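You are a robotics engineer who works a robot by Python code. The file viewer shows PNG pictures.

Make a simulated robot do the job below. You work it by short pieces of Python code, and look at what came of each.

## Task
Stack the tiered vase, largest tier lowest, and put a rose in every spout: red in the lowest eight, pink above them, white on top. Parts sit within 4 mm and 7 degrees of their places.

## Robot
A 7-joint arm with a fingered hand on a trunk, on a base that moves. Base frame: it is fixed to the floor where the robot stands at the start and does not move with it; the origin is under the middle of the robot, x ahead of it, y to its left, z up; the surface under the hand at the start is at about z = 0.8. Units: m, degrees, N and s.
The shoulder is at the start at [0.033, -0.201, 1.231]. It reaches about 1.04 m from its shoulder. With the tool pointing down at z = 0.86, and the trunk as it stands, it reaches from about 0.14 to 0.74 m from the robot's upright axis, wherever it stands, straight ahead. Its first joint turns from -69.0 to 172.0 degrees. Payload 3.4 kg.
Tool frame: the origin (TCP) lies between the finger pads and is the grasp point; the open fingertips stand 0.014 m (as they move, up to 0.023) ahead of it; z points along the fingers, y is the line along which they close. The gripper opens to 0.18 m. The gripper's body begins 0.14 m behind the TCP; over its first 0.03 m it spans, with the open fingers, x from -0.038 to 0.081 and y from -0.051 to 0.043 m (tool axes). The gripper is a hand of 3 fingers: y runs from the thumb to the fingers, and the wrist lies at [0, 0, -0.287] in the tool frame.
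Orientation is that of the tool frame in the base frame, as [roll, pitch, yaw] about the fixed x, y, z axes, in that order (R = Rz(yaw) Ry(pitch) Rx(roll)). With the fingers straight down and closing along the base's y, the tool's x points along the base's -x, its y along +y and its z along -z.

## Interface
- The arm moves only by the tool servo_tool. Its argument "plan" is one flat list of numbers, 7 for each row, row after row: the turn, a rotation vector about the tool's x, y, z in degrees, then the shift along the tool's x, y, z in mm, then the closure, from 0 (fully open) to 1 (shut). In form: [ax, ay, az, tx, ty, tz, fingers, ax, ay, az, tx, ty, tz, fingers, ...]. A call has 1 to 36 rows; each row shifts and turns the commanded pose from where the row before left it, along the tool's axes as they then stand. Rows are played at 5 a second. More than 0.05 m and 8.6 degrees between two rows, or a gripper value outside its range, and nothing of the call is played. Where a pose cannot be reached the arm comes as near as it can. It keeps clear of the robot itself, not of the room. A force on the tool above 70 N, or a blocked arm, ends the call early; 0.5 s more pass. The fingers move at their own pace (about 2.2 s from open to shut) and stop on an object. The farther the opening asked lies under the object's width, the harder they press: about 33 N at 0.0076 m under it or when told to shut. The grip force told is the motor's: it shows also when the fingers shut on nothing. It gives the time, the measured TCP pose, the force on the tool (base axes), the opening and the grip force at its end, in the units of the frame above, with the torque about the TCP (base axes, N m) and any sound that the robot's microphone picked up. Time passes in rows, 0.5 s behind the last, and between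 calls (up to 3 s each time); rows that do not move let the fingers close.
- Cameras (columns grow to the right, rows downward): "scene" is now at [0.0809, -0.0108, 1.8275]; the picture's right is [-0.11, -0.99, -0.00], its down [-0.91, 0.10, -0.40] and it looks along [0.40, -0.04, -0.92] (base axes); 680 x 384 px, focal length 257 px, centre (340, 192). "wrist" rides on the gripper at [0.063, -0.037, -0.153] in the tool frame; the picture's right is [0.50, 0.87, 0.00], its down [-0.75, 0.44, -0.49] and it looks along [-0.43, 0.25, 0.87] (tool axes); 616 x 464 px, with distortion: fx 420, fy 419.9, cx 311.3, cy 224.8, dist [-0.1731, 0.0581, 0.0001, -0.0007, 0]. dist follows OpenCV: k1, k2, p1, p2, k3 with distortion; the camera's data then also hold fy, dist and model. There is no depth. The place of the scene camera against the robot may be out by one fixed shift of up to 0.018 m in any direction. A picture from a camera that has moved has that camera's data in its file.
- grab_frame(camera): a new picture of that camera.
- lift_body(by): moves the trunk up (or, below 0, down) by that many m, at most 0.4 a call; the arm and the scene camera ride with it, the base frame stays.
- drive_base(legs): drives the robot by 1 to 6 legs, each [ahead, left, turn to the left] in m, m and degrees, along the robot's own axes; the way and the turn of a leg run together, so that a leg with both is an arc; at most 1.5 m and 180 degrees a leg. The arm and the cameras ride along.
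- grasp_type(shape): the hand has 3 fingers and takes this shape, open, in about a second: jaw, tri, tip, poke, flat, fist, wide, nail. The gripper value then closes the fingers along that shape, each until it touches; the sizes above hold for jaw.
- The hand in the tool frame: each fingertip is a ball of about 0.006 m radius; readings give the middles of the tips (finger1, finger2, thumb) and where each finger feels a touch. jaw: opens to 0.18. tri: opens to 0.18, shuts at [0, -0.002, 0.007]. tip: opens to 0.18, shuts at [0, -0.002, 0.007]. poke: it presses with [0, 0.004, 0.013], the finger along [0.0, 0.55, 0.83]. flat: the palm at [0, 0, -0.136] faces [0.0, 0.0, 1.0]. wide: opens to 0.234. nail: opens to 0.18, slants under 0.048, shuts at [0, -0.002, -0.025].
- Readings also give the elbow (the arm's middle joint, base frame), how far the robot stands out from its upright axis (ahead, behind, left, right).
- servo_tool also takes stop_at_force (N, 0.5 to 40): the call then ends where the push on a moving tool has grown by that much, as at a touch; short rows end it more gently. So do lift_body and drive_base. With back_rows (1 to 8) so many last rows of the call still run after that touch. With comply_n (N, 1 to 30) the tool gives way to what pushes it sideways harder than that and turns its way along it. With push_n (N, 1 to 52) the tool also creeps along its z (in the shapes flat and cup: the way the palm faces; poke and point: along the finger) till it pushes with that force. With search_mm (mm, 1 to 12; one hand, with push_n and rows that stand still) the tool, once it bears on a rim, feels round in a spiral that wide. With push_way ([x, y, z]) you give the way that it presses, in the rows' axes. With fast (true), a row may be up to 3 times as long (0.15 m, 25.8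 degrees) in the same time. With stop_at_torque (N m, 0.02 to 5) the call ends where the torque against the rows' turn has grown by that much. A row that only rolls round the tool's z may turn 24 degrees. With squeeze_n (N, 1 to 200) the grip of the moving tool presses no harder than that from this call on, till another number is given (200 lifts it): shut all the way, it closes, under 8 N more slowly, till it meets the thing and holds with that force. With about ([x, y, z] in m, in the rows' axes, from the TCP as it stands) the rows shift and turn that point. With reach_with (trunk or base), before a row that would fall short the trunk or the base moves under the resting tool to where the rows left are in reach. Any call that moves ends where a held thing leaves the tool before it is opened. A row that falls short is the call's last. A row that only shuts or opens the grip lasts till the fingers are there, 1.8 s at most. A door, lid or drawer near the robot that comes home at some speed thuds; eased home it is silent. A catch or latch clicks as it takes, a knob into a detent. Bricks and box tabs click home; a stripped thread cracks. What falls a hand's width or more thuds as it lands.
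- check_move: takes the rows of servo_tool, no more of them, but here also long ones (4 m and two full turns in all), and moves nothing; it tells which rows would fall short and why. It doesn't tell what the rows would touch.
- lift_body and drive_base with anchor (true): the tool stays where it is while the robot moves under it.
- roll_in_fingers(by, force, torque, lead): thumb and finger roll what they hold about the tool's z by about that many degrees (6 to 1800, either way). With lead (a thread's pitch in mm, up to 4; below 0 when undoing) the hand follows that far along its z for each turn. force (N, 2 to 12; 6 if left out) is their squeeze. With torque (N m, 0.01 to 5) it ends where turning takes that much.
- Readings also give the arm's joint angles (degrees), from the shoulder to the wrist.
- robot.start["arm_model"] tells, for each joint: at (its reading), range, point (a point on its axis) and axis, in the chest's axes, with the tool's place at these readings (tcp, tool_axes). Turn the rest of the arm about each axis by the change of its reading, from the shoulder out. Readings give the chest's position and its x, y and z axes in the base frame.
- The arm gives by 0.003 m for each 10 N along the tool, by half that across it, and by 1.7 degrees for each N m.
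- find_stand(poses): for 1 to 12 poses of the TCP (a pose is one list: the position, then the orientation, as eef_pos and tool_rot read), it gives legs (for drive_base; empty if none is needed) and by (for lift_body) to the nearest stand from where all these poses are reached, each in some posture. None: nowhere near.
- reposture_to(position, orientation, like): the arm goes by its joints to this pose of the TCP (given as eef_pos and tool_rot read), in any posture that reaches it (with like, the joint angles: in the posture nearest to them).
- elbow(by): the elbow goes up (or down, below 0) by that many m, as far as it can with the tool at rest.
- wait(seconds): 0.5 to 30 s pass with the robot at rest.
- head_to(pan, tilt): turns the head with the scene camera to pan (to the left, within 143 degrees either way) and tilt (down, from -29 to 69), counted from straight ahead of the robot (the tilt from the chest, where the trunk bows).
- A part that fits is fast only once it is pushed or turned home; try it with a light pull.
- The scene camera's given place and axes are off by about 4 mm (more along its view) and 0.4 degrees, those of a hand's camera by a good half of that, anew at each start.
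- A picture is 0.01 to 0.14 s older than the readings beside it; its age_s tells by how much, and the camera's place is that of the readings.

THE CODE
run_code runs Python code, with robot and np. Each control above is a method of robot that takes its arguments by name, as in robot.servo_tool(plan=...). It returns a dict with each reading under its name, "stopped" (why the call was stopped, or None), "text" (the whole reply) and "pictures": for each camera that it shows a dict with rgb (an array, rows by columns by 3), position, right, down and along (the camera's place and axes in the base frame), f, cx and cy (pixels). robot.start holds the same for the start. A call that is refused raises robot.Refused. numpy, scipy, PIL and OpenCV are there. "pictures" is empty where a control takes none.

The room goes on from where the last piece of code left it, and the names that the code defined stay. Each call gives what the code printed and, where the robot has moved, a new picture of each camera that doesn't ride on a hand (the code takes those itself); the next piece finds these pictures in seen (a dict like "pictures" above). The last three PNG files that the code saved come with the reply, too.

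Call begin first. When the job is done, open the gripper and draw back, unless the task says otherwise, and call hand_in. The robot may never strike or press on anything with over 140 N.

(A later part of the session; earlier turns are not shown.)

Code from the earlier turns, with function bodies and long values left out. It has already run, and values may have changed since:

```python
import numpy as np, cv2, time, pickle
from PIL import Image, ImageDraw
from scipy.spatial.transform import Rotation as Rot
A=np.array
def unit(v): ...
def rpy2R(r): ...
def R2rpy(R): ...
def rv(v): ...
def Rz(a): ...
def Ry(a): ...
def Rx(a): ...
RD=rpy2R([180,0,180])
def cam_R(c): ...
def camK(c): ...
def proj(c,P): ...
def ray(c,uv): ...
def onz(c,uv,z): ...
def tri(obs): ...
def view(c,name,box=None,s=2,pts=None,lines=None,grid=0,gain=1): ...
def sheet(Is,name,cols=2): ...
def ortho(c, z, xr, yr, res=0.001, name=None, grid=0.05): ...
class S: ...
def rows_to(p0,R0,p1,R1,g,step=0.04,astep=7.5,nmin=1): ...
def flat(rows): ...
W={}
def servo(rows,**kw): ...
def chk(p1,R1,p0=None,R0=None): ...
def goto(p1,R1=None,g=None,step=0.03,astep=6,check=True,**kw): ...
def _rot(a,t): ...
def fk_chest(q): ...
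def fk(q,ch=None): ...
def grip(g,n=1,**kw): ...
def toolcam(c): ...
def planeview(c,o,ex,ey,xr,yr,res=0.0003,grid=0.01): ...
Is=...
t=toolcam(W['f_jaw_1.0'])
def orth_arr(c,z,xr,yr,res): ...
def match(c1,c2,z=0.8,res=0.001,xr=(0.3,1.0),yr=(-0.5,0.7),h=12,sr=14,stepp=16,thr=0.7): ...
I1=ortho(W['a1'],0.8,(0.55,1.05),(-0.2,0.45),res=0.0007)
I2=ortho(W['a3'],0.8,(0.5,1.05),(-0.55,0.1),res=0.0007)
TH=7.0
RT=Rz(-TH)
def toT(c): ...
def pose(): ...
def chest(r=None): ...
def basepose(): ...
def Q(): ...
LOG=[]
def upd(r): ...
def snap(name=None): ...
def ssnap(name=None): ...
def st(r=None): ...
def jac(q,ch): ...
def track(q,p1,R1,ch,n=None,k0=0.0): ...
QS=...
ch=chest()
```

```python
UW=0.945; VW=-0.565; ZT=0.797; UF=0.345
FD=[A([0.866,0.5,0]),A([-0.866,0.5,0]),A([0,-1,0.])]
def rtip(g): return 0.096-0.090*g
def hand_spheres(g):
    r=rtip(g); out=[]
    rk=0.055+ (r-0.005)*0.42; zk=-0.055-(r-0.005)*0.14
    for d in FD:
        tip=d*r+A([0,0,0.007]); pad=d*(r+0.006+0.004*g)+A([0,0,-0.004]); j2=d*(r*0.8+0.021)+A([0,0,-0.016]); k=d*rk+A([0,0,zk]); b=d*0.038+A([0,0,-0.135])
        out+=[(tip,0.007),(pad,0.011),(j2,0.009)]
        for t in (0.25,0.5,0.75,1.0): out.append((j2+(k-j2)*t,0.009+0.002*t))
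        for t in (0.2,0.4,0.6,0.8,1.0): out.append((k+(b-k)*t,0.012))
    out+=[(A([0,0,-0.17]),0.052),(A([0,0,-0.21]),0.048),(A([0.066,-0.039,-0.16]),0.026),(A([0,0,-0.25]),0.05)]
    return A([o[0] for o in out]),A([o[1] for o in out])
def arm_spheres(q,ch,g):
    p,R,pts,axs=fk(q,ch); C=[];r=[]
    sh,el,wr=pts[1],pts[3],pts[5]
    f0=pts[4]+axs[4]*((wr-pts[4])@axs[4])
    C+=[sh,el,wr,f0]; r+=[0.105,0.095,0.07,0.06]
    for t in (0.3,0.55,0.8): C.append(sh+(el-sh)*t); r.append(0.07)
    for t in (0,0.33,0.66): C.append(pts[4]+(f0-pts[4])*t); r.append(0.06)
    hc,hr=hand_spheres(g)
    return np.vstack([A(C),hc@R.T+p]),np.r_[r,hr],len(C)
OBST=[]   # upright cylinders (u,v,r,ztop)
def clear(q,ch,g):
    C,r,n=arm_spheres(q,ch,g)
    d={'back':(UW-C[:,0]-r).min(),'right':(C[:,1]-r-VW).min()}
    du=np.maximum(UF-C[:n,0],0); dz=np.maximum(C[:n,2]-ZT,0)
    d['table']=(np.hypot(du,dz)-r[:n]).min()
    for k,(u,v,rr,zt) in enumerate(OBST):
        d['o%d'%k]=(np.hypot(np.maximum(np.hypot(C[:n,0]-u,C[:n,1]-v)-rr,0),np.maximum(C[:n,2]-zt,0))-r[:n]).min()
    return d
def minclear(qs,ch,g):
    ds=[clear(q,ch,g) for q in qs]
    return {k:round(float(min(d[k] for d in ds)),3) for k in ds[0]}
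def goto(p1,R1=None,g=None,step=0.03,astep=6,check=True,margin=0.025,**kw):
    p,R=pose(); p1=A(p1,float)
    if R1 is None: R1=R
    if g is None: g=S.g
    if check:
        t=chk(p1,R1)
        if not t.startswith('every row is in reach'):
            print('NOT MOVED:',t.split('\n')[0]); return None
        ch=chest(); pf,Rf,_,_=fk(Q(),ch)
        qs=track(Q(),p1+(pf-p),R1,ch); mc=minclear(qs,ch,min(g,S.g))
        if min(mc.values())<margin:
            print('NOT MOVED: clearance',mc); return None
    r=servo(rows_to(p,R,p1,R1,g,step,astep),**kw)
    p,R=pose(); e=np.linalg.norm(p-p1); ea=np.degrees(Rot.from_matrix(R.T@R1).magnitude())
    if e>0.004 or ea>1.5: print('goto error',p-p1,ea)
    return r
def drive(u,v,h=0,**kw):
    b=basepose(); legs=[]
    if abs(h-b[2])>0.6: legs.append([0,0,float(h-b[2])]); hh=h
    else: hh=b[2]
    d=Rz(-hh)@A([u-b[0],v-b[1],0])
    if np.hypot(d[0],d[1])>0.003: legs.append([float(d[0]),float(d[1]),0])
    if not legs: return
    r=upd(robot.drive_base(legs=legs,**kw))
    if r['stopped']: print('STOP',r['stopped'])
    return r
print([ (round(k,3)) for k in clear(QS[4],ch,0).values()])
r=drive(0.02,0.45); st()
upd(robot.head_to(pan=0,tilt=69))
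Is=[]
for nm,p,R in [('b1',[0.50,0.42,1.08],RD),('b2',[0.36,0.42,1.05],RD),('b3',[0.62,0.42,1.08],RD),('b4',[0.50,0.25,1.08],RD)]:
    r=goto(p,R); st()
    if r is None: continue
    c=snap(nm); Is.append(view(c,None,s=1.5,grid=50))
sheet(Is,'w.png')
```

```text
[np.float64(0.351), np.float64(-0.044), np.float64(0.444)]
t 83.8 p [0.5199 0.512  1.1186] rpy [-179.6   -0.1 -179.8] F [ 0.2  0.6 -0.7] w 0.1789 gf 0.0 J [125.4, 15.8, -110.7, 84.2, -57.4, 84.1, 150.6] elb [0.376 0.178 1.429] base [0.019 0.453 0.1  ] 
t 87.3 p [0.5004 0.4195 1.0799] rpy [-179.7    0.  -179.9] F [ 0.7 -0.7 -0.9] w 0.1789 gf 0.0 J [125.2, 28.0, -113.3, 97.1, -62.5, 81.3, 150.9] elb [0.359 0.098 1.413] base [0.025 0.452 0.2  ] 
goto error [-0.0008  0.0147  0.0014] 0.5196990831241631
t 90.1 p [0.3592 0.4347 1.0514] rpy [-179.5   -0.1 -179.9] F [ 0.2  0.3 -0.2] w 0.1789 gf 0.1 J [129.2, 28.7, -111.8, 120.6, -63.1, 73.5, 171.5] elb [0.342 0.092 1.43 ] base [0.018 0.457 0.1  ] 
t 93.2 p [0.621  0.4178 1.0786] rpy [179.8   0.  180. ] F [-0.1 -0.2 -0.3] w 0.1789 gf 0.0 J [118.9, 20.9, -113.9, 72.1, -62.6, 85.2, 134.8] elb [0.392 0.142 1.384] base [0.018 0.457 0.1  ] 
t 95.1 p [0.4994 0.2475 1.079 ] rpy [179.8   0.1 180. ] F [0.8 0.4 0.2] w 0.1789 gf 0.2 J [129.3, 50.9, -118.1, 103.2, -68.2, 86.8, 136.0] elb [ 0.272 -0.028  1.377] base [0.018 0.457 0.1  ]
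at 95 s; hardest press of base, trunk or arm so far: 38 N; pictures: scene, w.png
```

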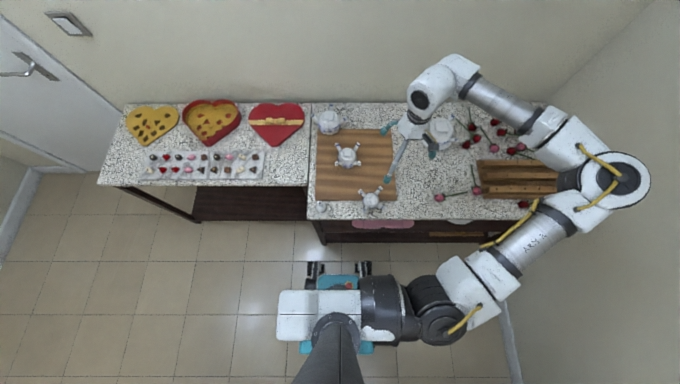

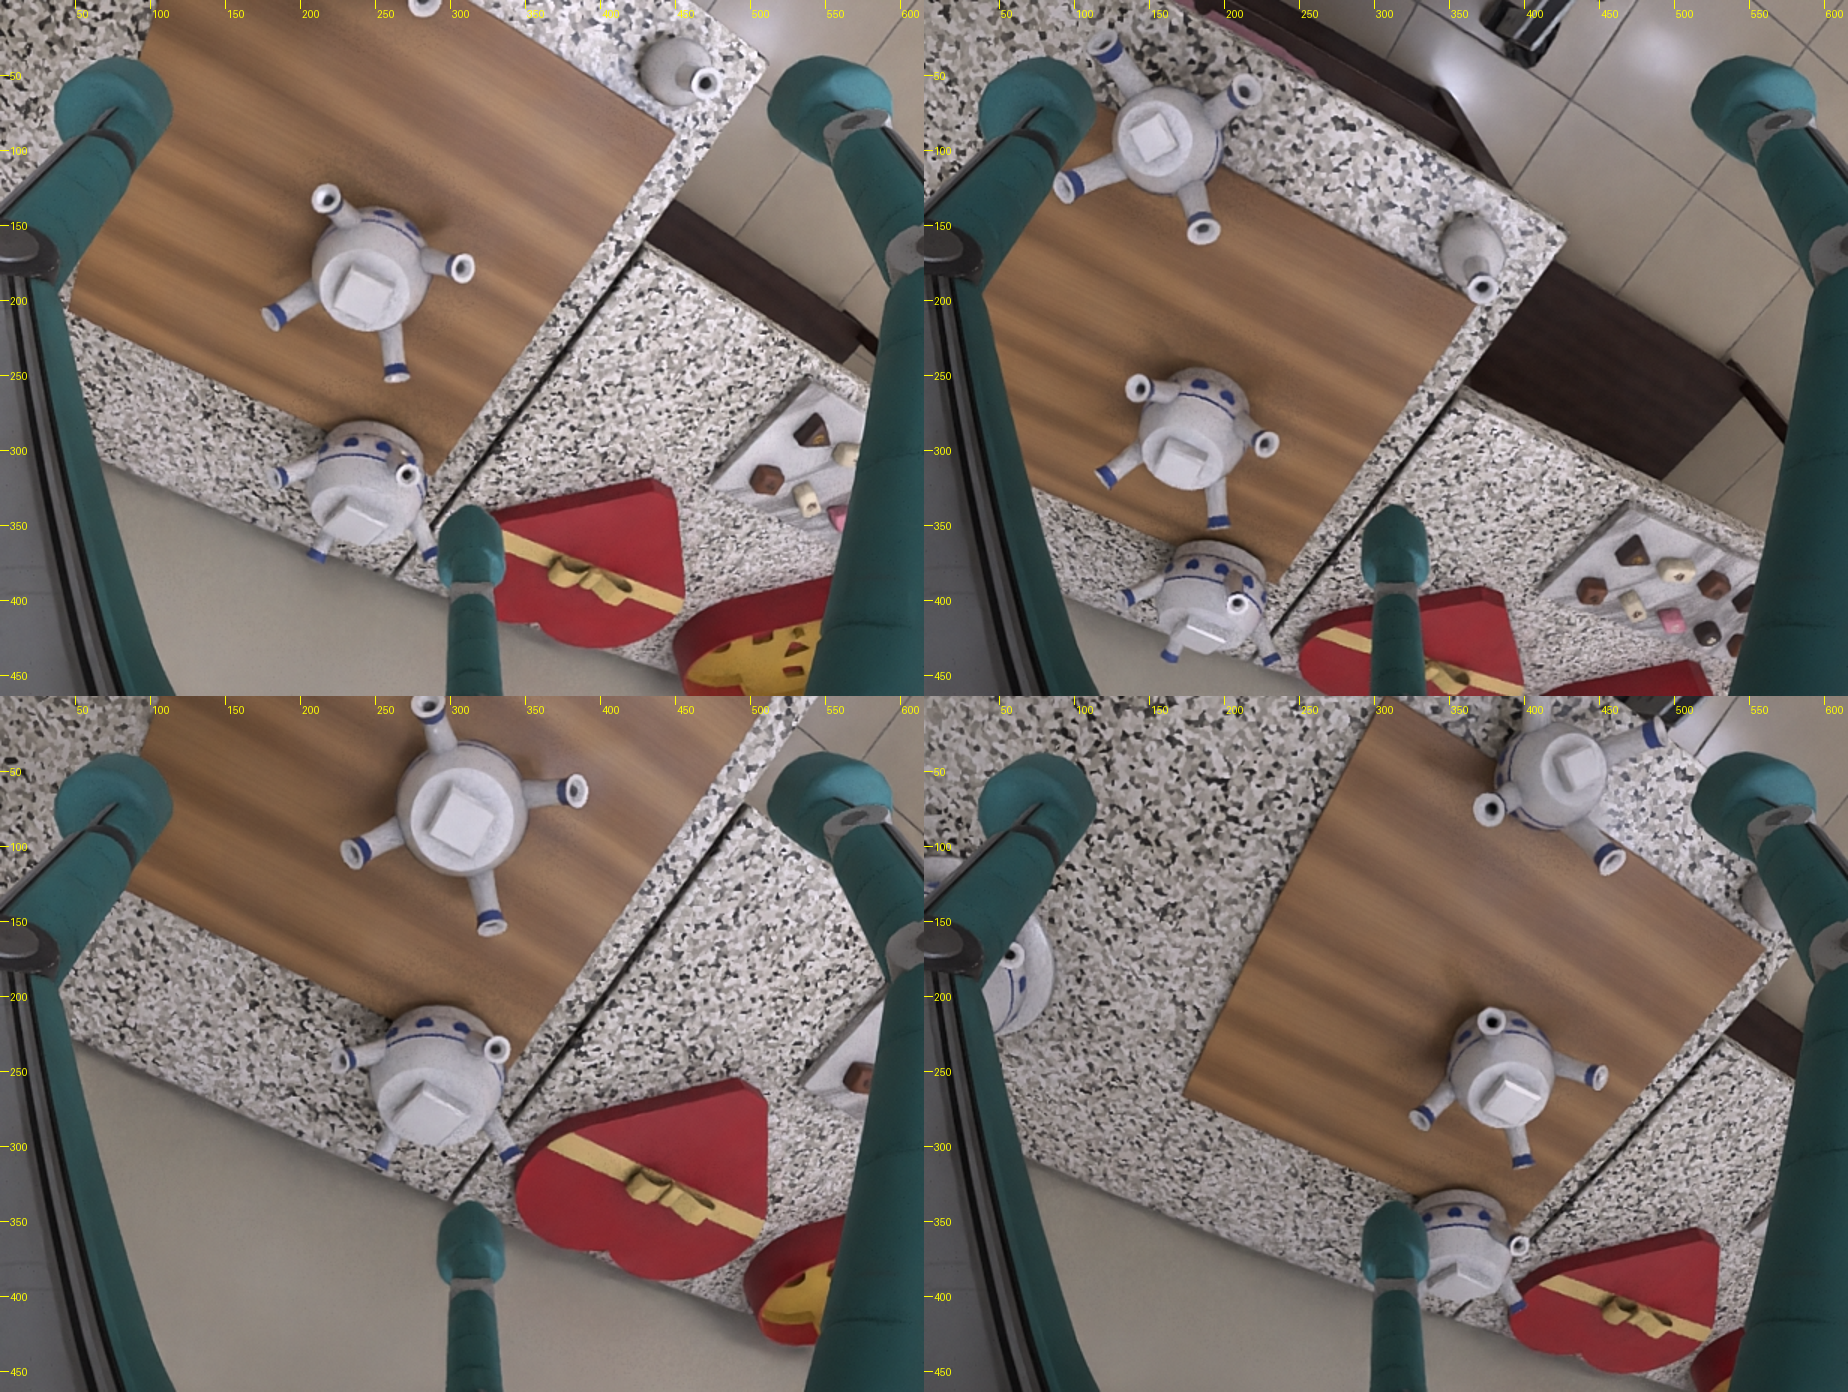

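```python
c=W['b2']
print(onz(c,[(427,157),(180,0),(415,175)],ZT), onz(c,[(342,58),(372,45)],0.0))
I1=ortho(W['b2'],ZT,(0.25,0.95),(0.15,0.75),res=0.0008)
sc=ssnap('s1')
I2=ortho(sc,0,(-0.2,0.7),(-0.3,0.9),res=0.0015,grid=0.1)
sheet([I1,I2],'o.png')
def look(target,yaw,tilt,dist):
    # camera looks at target; yaw = tool yaw about vertical from RD; tilt = view angle from vertical
    R=Rz(yaw)@RD
    al=R@CA; ax=unit(np.cross([0,0,-1.],al)); a0=np.degrees(np.arccos(-al[2]))
    R=rv(ax*(tilt-a0))@R
    cp=A(target)-R@CA*dist
    return cp-R@CP,R
tc=[toolcam(W[k]) for k in W if 'tp' in W[k] and k[0] in 'abw']
CP=np.mean([t['position'] for t in tc],0); CR=Rot.from_matrix([cam_R(t) for t in tc]).mean().as_matrix(); CA=CR[:,2]
print(CP,CR,np.std([t['position'] for t in tc],0))
Is=[]
for i,(tg,yaw,tilt,dist) in enumerate([([0.55,0.15,ZT],30,15,0.42),([0.55,0.12,ZT],75,15,0.42),([0.55,0.15,ZT],120,10,0.42),([0.52,0.15,ZT],165,0,0.42),([0.52,0.18,ZT],210,10,0.42),([0.52,0.2,ZT],255,15,0.42)]):
    p,R=look(tg,yaw,tilt,dist)
    r=goto(p,R); st()
    if r is None: continue
    c=snap('c%d'%i); Is.append(view(c,None,s=1,grid=50))
sheet(Is,'w.png',cols=3)
```

```text
[[0.3645 0.5738 0.797 ]
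 [0.3533 0.2923 0.797 ]
 [0.3873 0.575  0.797 ]] [[0.3837 0.5403 0.    ]
 [0.3116 0.5923 0.    ]]
[ 0.0624 -0.037  -0.1527] [[ 0.5004 -0.7537 -0.4261]
 [ 0.8658  0.4351  0.247 ]
 [-0.0008 -0.4925  0.8703]] [0.0006 0.0006 0.001 ]
t 97.0 p [0.5108 0.085  1.0376] rpy [-172.6  -12.7 -150.7] F [-0.4 -0.9  0.3] w 0.1789 gf 0.1 J [126.4, 57.1, -123.0, 93.3, -80.1, 98.3, 90.0] elb [ 0.254 -0.054  1.345] base [0.018 0.457 0.1  ] 
t 99.2 p [0.5691 0.0449 1.0365] rpy [-172.8  -12.5 -105.9] F [-0.3  0.6 -0.5] w 0.1789 gf 0.1 J [126.9, 59.5, -122.8, 90.9, -87.9, 90.5, 41.3] elb [ 0.245 -0.064  1.338] base [0.018 0.457 0.1  ] 
t 101.4 p [0.5966 0.1218 1.0423] rpy [-169.6  -17.1  -61.8] F [-0.3 -0.9 -0.4] w 0.1789 gf 0.1 J [126.5, 59.2, -119.1, 101.0, -92.3, 80.2, 9.3] elb [ 0.245 -0.065  1.34 ] base [0.018 0.457 0.1  ] 
t 103.5 p [0.5333 0.1527 1.0488] rpy [-164.5  -25.   -18.3] F [ 0.8 -0.2  1.2] w 0.1789 gf 0.0 J [127.4, 80.4, -114.4, 119.4, -92.4, 69.4, -35.4] elb [ 0.138 -0.123  1.274] base [0.018 0.457 0.1  ] 
t 105.6 p [0.548  0.2279 1.0433] rpy [-169.8  -17.1   28.5] F [-0.8  0.1 -0.5] w 0.1789 gf 0.1 J [120.1, 65.1, -114.5, 103.2, -70.5, 70.6, -86.2] elb [ 0.224 -0.084  1.308] base [0.018 0.457 0.1  ] 
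t 107.7 p [0.4999 0.2739 1.0372] rpy [-172.8  -12.5   74.3] F [-0.1 -0.3  0.3] w 0.1789 gf 0.1 J [118.1, 56.7, -113.2, 101.8, -64.1, 79.5, -124.9] elb [ 0.274 -0.053  1.318] base [0.018 0.457 0.1  ]
at 108 s; hardest press of base, trunk or arm so far: 38 N; pictures: scene, o.png, w.png
```

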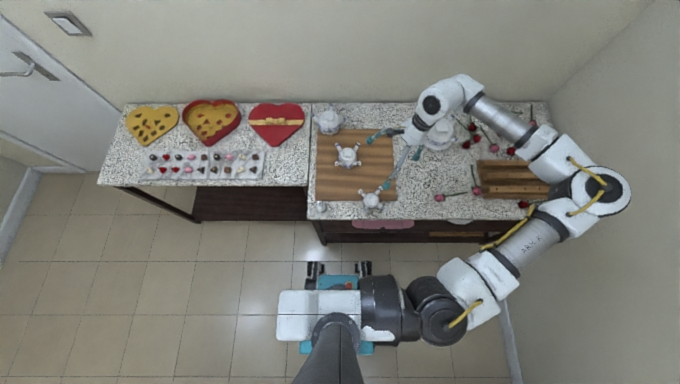

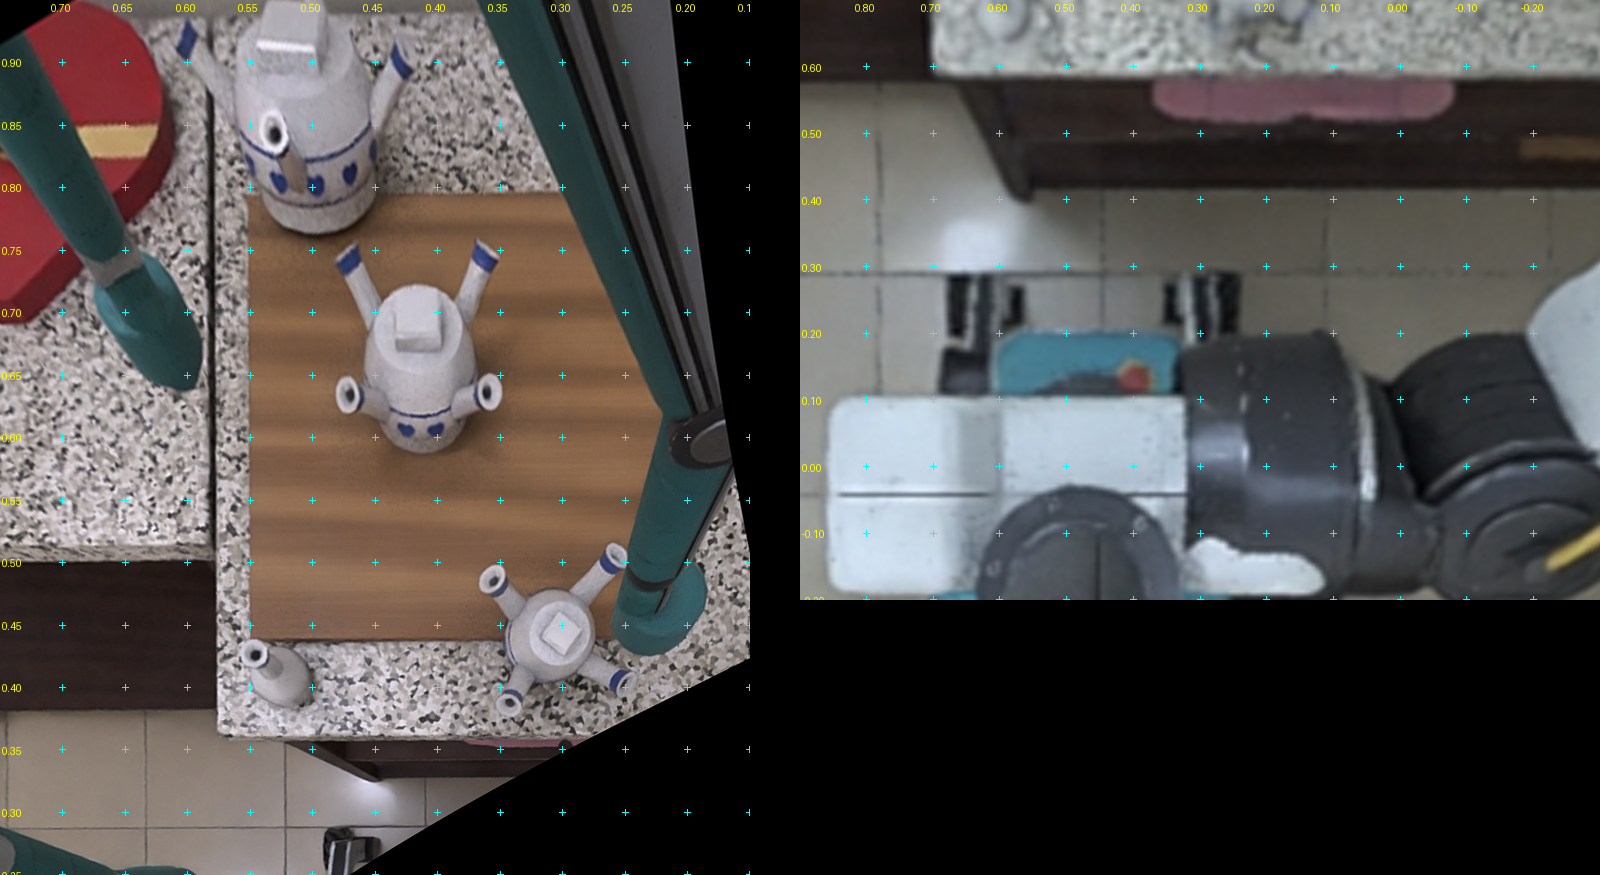

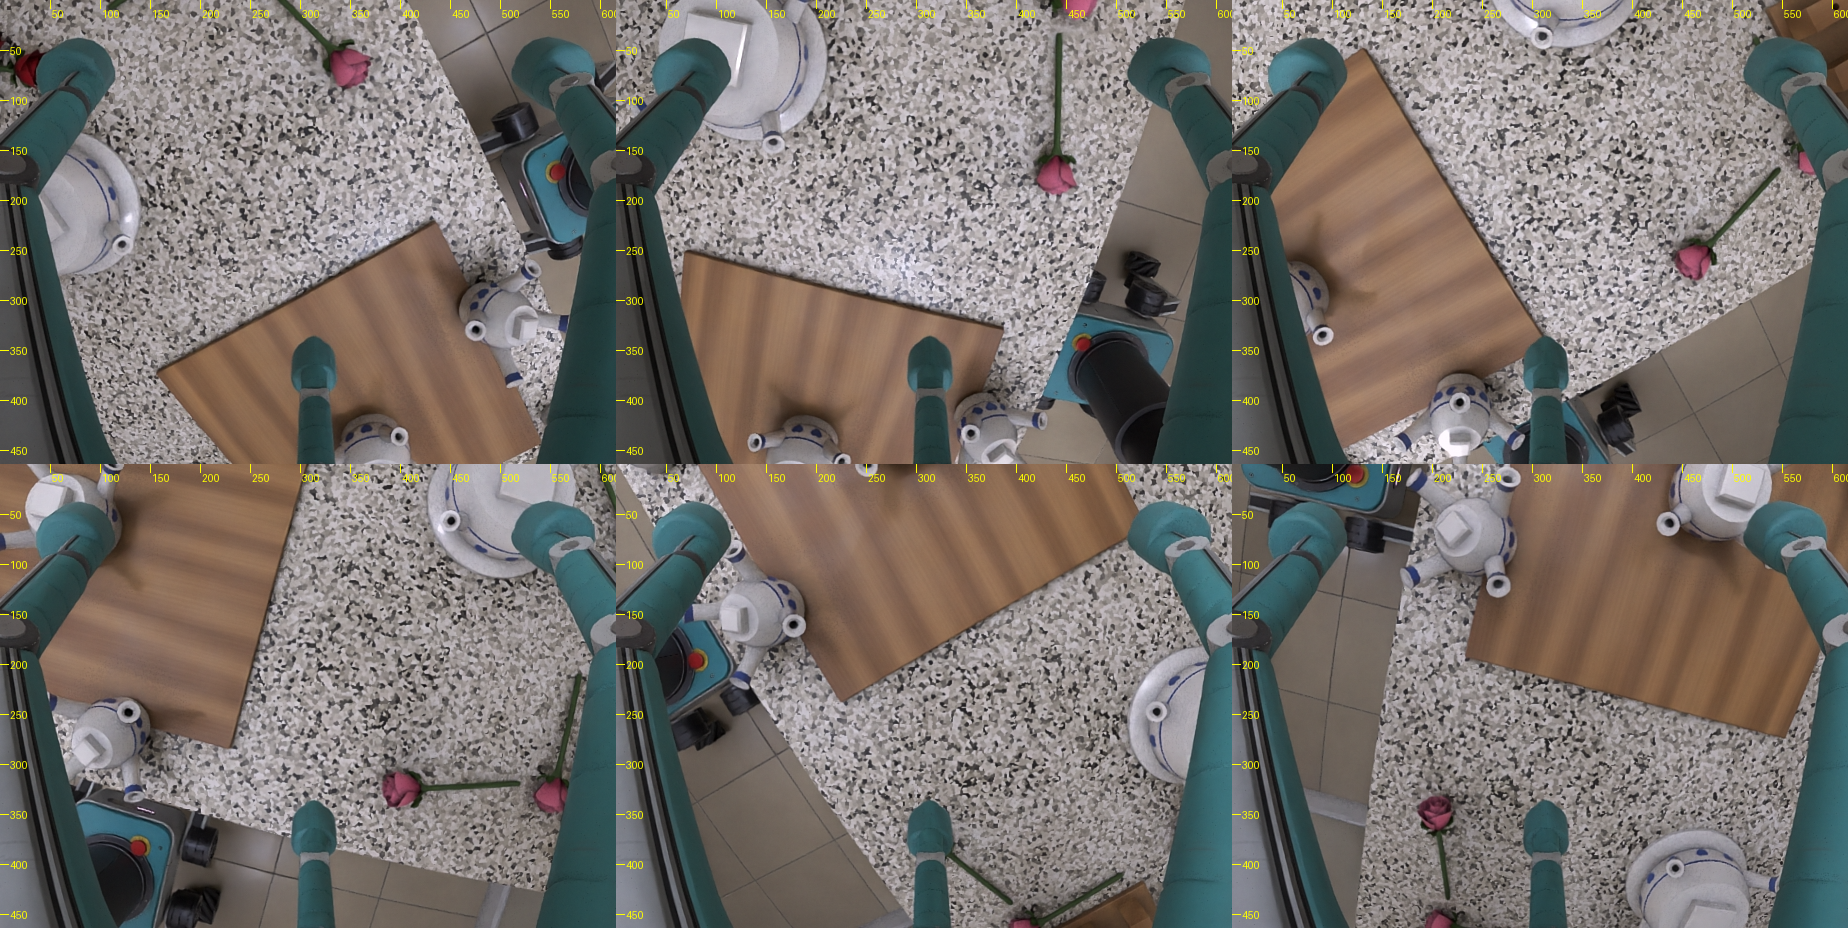

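```python
UF=0.36
p,R=pose()
r=goto([0.5,0.25,1.08],Rz(180)@RD); r=goto([0.5,0.25,1.08],Rz(90)@RD); st()
r=drive(0.08,0.40); st(); print(S.r['stands out'])
Is=[]
B0=[0.751,0.003,ZT+0.06]
for i,(tg,yaw,tilt,dist) in enumerate([(B0,60,10,0.34),(B0,20,5,0.34),(B0,-30,30,0.33),(B0,-60,50,0.33),(B0,-10,55,0.33),(B0,-90,45,0.33)]):
    p,R=look(tg,yaw,tilt,dist)
    print(p)
    r=goto(p,R); st()
    if r is None: continue
    c=snap('d%d'%i); Is.append(view(c,None,s=1,grid=50))
sheet(Is,'w.png',cols=3)
```

```text
t 114.3 p [0.4989 0.2497 1.0787] rpy [179.9   0.1 -89.8] F [-0.3 -0.4 -1.1] w 0.1789 gf 0.0 J [133.0, 49.4, -123.9, 103.4, -65.8, 83.6, 44.7] elb [ 0.267 -0.026  1.394] base [0.018 0.457 0.1  ] 
t 116.3 p [0.5609 0.1946 1.0778] rpy [179.8   0.2 -89.8] F [-0.3  0.2 -0.6] w 0.1789 gf 0.1 J [132.9, 47.2, -123.4, 103.3, -65.2, 83.4, 46.3] elb [ 0.342 -0.066  1.402] base [ 0.082  0.399 -0.3  ] 
[0.582, 0.279, 0.263, 0.571]
[ 0.7503 -0.0386  1.0237]
goto error [0.0008 0.0196 0.0096] 0.9526553474189825
t 119.0 p [ 0.7512 -0.019   1.0333] rpy [-169.2  -17.3 -121.3] F [0.7 1.  0.1] w 0.1789 gf 0.0 J [117.3, 40.7, -123.9, 58.5, -84.9, 89.2, 41.8] elb [ 0.408 -0.03   1.339] base [ 0.084  0.4   -0.2  ] 
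[ 0.7332 -0.0172  1.0267]
goto error [-0.0014 -0.0291 -0.0123] 1.54384872542201
t 121.1 p [ 0.7318 -0.0462  1.0144] rpy [-168.7  -21.  -162.3] F [-0.1 -1.  -0.6] w 0.1789 gf 0.1 J [109.2, 30.9, -124.7, 35.6, -79.0, 102.9, 68.1] elb [0.456 0.02  1.305] base [ 0.082  0.394 -0.1  ] 
[0.6599 0.0036 0.9907]
goto error [0.0022 0.0097 0.0022] 0.7322483911188763
t 123.9 p [0.6622 0.0133 0.9929] rpy [-179.8    1.   150.1] F [-0.8 -0.2  0.5] w 0.1789 gf 0.1 J [118.4, 58.4, -120.4, 80.2, -76.7, 84.0, 137.5] elb [ 0.327 -0.115  1.312] base [ 0.086  0.398 -0.2  ] 
[0.6375 0.0691 0.9515]
t 128.2 p [0.6365 0.0676 0.9535] rpy [169.7  17.5 119.5] F [0.2 0.8 0.4] w 0.1789 gf 0.0 J [43.2, 47.8, -18.3, 110.7, -133.9, 115.8, 173.0] elb [ 0.314 -0.078  1.044] base [ 0.086  0.398 -0.2  ] 
[ 0.6202 -0.0441  0.9397]
t 130.6 p [ 0.6206 -0.0451  0.9413] rpy [166.3  21.9 167.1] F [-0.1  0.2  0.3] w 0.1789 gf 0.0 J [11.7, 69.4, 5.4, 100.1, -103.1, 82.4, 108.3] elb [ 0.17  -0.164  1.102] base [ 0.086  0.398 -0.2  ] 
[0.6902 0.1094 0.9626]
NOT MOVED: would fall short: row 7, 8, 9, 10 (row 7: joint 6, 7 at its end (1 is at the shoulder); short by 0.004 m and 2.0 degrees; another posture of the arm reaches the last pose; with reach_with the robot looks for a place from which the rows are in reach)
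t 130.6 p [ 0.6206 -0.0451  0.9413] rpy [166.3  21.9 167.1] F [-0.1  0.2  0.3] w 0.1789 gf 0.0 J [11.7, 69.4, 5.4, 100.1, -103.1, 82.4, 108.3] elb [ 0.17  -0.164  1.102] base [ 0.086  0.398 -0.2  ]
at 131 s; hardest press of base, trunk or arm so far: 38 N; pictures: scene, w.png
```

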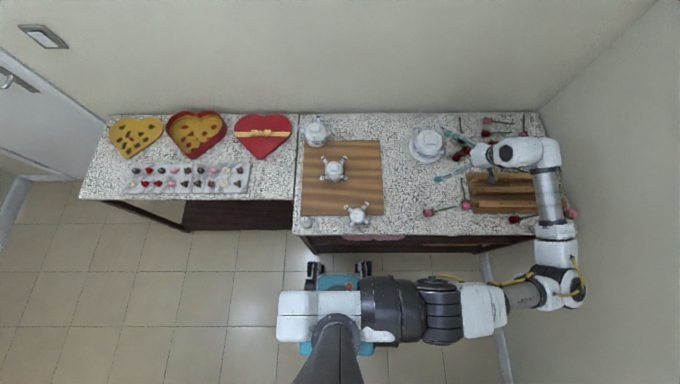

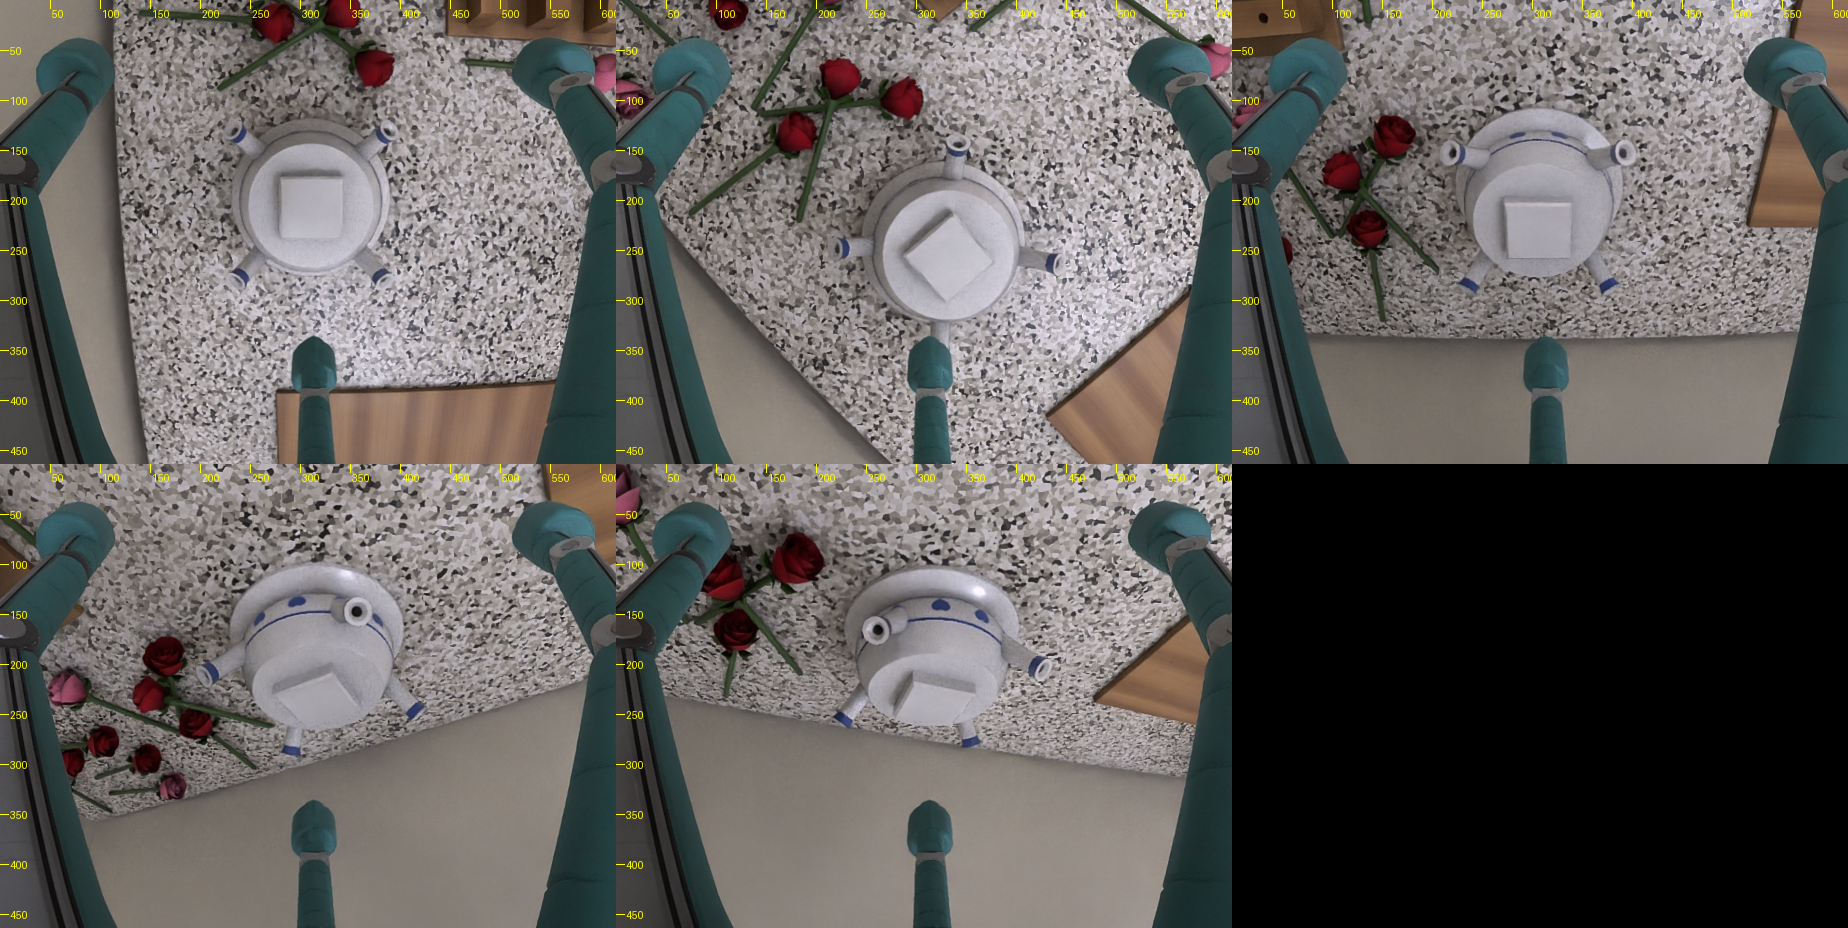

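```python
from scipy.optimize import least_squares
from scipy.sparse import lil_matrix
def fingermask(c):
    im=c['rgb'].astype(int); m=((im[...,1]-im[...,0])>18)&((im[...,2]-im[...,0])>18)
    return cv2.dilate(m.astype(np.uint8),np.ones((9,9)))>0
_oc={}
def prep(name,c,z,res,xr,yr):
    a,ma,xs,ys=orth_arr(c,z,xr,yr,res)
    g=cv2.cvtColor(a,cv2.COLOR_RGB2GRAY).astype(np.float32)
    ma=ma&~((a.max(2).astype(int)-a.min(2))>32)
    X,Y=np.meshgrid(xs,ys,indexing='ij')
    d=np.sqrt((X-c['position'][0])**2+(Y-c['position'][1])**2+(z-c['position'][2])**2)
    ma&=(d/420/np.sqrt((c['position'][2]-z)/d))<0.0018
    return cv2.GaussianBlur(g,(0,0),0.8)-cv2.GaussianBlur(g,(0,0),5),ma,xs,ys
def match2(pa,pb,z,res,h=12,sr=12,stepp=22,thr=0.72):
    ga,ma,xs,ys=pa; gb,mb,_,_=pb
    ok=cv2.blur((ma&mb).astype(np.float32),(2*h+1,2*h+1))>0.985
    o1=[];o2=[]
    for i in range(h+sr,len(xs)-h-sr-1,stepp):
        for j in range(h+sr,len(ys)-h-sr-1,stepp):
            if not ok[i,j]: continue
            T=ga[i-h:i+h+1,j-h:j+h+1]
            if T.std()<8: continue
            M=cv2.matchTemplate(gb[i-h-sr:i+h+sr+1,j-h-sr:j+h+sr+1],T,cv2.TM_CCOEFF_NORMED)
            u,v=np.unravel_index(M.argmax(),M.shape)
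            if M[u,v]<thr or min(u,v)==0 or max(u,v)==2*sr: continue
            du=.5*(M[u-1,v]-M[u+1,v])/(M[u-1,v]-2*M[u,v]+M[u+1,v]); dv=.5*(M[u,v-1]-M[u,v+1])/(M[u,v-1]-2*M[u,v]+M[u,v+1])
            o1.append([xs[i],ys[j],z]); o2.append([xs[i]-(u+du-sr)*res,ys[j]-(v+dv-sr)*res,z])
    return A(o1),A(o2)
XR=(0.35,0.95); YR=(-0.56,0.60)
def setpose(c,p,R):
    d=dict(c); d['position']=A(p); d['right'],d['down'],d['along']=R[:,0].copy(),R[:,1].copy(),R[:,2].copy(); return d
def bundle(names,cur,z,maxn=60,sr=12):
    P={k:prep(k,cur[k],z,0.001,XR,YR) for k in names}
    I1=[];I2=[];D1=[];D2=[]
    rng=np.random.default_rng(0)
    for i,a in enumerate(names):
        for j in range(i+1,len(names)):
            b=names[j]
            if (P[a][1]&P[b][1]).sum()<8000: continue
            o1,o2=match2(P[a],P[b],z,0.001,sr=sr)
            if len(o1)<12: continue
            k=rng.permutation(len(o1))[:maxn]
            D1.append((o1[k]-cur[a]['position'])@cam_R(cur[a])); D2.append((o2[k]-cur[b]['position'])@cam_R(cur[b])); I1+=[i]*len(k); I2+=[j]*len(k)
    D1=np.vstack(D1);D2=np.vstack(D2);I1=A(I1);I2=A(I2); n=len(names)
    P0=A([W[k]['position'] for k in names]); R0=A([cam_R(W[k]) for k in names])
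    def unpack(x):
        d=x[7:].reshape(n,6); Rh=Rot.from_rotvec(x[3:6]).as_matrix()
        p=P0+R0@x[:3]+d[:,:3]; R=Rot.from_rotvec(d[:,3:]).as_matrix()@R0@Rh
        return p,R,d
    def f(x):
        p,R,d=unpack(x); zz=z+x[6]
        def hit(I,D):
            w=np.einsum('nij,nj->ni',R[I],D); return p[I,:2]+w[:,:2]*((zz-p[I,2])/w[:,2])[:,None]
        e=(hit(I1,D1)-hit(I2,D2))/0.0003
        return np.r_[e.ravel(),(d/A([.0008]*3+[.002]*3)).ravel(),x[:3]/0.003,x[3:6]/0.005]
    m=len(I1); Sp=lil_matrix((2*m+6*n+6,7+6*n),dtype=int); Sp[:2*m,:7]=1
    for k in range(6):
        for r_ in (0,1): Sp[np.arange(m)*2+r_,7+6*I1+k]=1; Sp[np.arange(m)*2+r_,7+6*I2+k]=1
    for k in range(6*n): Sp[2*m+k,7+k]=1
    for k in range(6): Sp[2*m+6*n+k,k]=1
    x=np.zeros(7+6*n)
    from scipy.optimize._numdiff import approx_derivative, group_columns
    Sp=Sp.tocsr(); gr=group_columns(Sp)
    for it in range(12):
        r=f(x); J=approx_derivative(f,x,sparsity=(Sp,gr),method='2-point',abs_step=1e-6).tocsr()
        w=np.ones(len(r)); e2=(r[:2*m].reshape(-1,2)**2).sum(1); sc=max(1.5,20/(1+it)**1.5)
        w[:2*m]=np.repeat(1/(1+e2/sc**2),2); w[2*m:]=1/(1+(r[2*m:]/3)**2)
        Jw=J.multiply(w[:,None]).tocsr(); x-=np.linalg.solve((J.T@Jw).toarray(),Jw.T@r)
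    r=f(x); p,R,d=unpack(x)
    print('n',m,'med err mm',np.median(np.hypot(*r[:2*m].reshape(-1,2).T))*0.3,'handeye',x[:3]*1000,np.degrees(x[3:6]),'z',z+x[6])
    return {k:setpose(W[k],p[i],R[i]) for i,k in enumerate(names)},z+x[6],x[:6],d
names=[k for k in W if k[0] in 'abcdw']+['f_jaw_0.8']
t=time.time()
C,z,he,d=bundle(names,W,0.797)
C,z,he,d=bundle(names,C,z,sr=5)
for k,e in zip(names,d): print(k,(e[:3]*1000).round(1),np.degrees(e[3:]).round(2))
print(time.time()-t)
```

```text
n 8701 med err mm 0.1074538089909128 handeye [-1.8939  0.8083 -0.2144] [-0.2759  0.3332  0.2142] z 0.8002928752135524
n 8655 med err mm 0.08538333350988161 handeye [-1.9248  0.7528 -0.2146] [-0.2782  0.3298  0.2215] z 0.8000225503285024
w0 [ 1.3 -0.3 -0. ] [ 0.01 -0.08 -0.  ]
a1 [-0.   0.1 -0.2] [0.04 0.12 0.18]
a2 [-0.9  1.   0.4] [ 0.06 -0.02  0.01]
a3 [-0.5  1.   0.4] [ 0.    0.01 -0.01]
a4 [1.7 0.2 0.9] [0.   0.02 0.02]
b1 [0.  1.4 0.3] [-0.15 -0.02  0.02]
b2 [-0.  -0.4  1. ] [-0.12 -0.05 -0.01]
b3 [ 0.3 -0.9 -0.7] [-0.09  0.04  0.05]
b4 [-1.  -0.9  0.6] [-0.03 -0.01  0.02]
c0 [1.2 0.2 0.3] [-0.08  0.1  -0.11]
c1 [0.4 0.4 0.1] [ 0.01  0.06 -0.1 ]
c2 [ 0.3 -1.3 -0.8] [ 0.04 -0.04 -0.03]
c3 [-0.1  0.6 -0.8] [ 0.05 -0.05  0.07]
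c4 [0.5 0.2 0.2] [-0.05  0.03  0.04]
c5 [-1.2 -0.4  0.4] [-0.05  0.02 -0.06]
d0 [-0.5 -1.  -0.6] [ 0.08 -0.02 -0.05]
d1 [-0.2  0.3 -0.4] [ 0.02 -0.   -0.03]
d2 [ 1.1 -0.8  0.4] [ 0.11 -0.06 -0.01]
d3 [-1.1 -0.5 -0.2] [-0.   -0.08  0.05]
d4 [-0.2  0.1 -0.4] [ 0.04 -0.02 -0.03]
f_jaw_0.8 [-0.4  1.1 -0.7] [0.08 0.02 0.07]
101.8522047996521
at 131 s; hardest press of base, trunk or arm so far: 38 N; pictures: none, as the robot has not moved
```

```python
ZT=0.800; HE=he.copy(); RHE=Rot.from_rotvec(HE[3:]).as_matrix()
CP0=A([0.063,-0.037,-0.153])
def fix(c):
    R=cam_R(c); return setpose(c,c['position']+R@HE[:3],R@RHE)
def build_map(cs):
    global MAP
    G=[];M=[]
    for c in cs:
        g,m,xs,ys=prep('',c,ZT,0.001,XR,YR); G.append(np.where(m,g,np.nan))
    import warnings
    with warnings.catch_warnings():
        warnings.simplefilter('ignore'); g=np.nanmedian(A(G),0)
    MAP=(np.nan_to_num(g).astype(np.float32),np.isfinite(g),xs,ys)
build_map([C[k] for k in names])
def loc(c,verbose=False,raw=True):
    c0=fix(c) if raw else c; cur=c0
    for sr,stp in ((7,16),(3,14)):
        o1,o2=match2(prep('',cur,ZT,0.001,XR,YR),MAP,ZT,0.001,h=10,sr=sr,stepp=stp,thr=0.7)
        if len(o1)<12:
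            if verbose: print('loc: few matches',len(o1))
            cur=dict(cur); cur['nloc']=0; return cur
        uv=proj(cur,o1); R0=cam_R(c0); x=np.zeros(6)
        def f(x):
            cc=setpose(c0,c0['position']+x[:3]*1e-3,Rot.from_rotvec(x[3:]*1e-3).as_matrix()@R0)
            return np.r_[((proj(cc,o2)-uv)/0.3).ravel(),x[:3]/0.9,x[3:]/1.6]
        x=least_squares(f,x,loss='soft_l1').x; sol=least_squares(f,x,loss='cauchy'); x=sol.x
        cur=setpose(c0,c0['position']+x[:3]*1e-3,Rot.from_rotvec(x[3:]*1e-3).as_matrix()@R0)
    cur['nloc']=len(o1)
    if verbose: print('loc n',len(o1),'d',x[:3].round(1),np.degrees(x[3:]*1e-3).round(2),'res px',round(float(np.median(np.abs(sol.fun[:-6]))*0.3),2))
    return cur
t=time.time(); cc=loc(W['d3'],True); print(time.time()-t,(cc['position']-C['d3']['position'])*1000)
Is=[]
for k in ['d0','d2','d3','d4']:
    q=proj(C[k],[0.751,0.003,0.86])[0]; Is.append(view(C[k],None,box=(q[0]-125,q[1]-110,q[0]+125,q[1]+110),s=3.6,grid=10))
sheet(Is,'w.png')
Image.fromarray(np.clip(MAP[0]*1.5+128,0,255).astype(np.uint8)).save('m.png')
```

```text
loc n 431 d [-1.1 -0.5 -0.2] [-0.01 -0.08  0.05] res px 0.04
1.9527173042297363 [ 0.0077  0.037  -0.0376]
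at 131 s; hardest press of base, trunk or arm so far: 38 N; pictures: w.png, m.png
```

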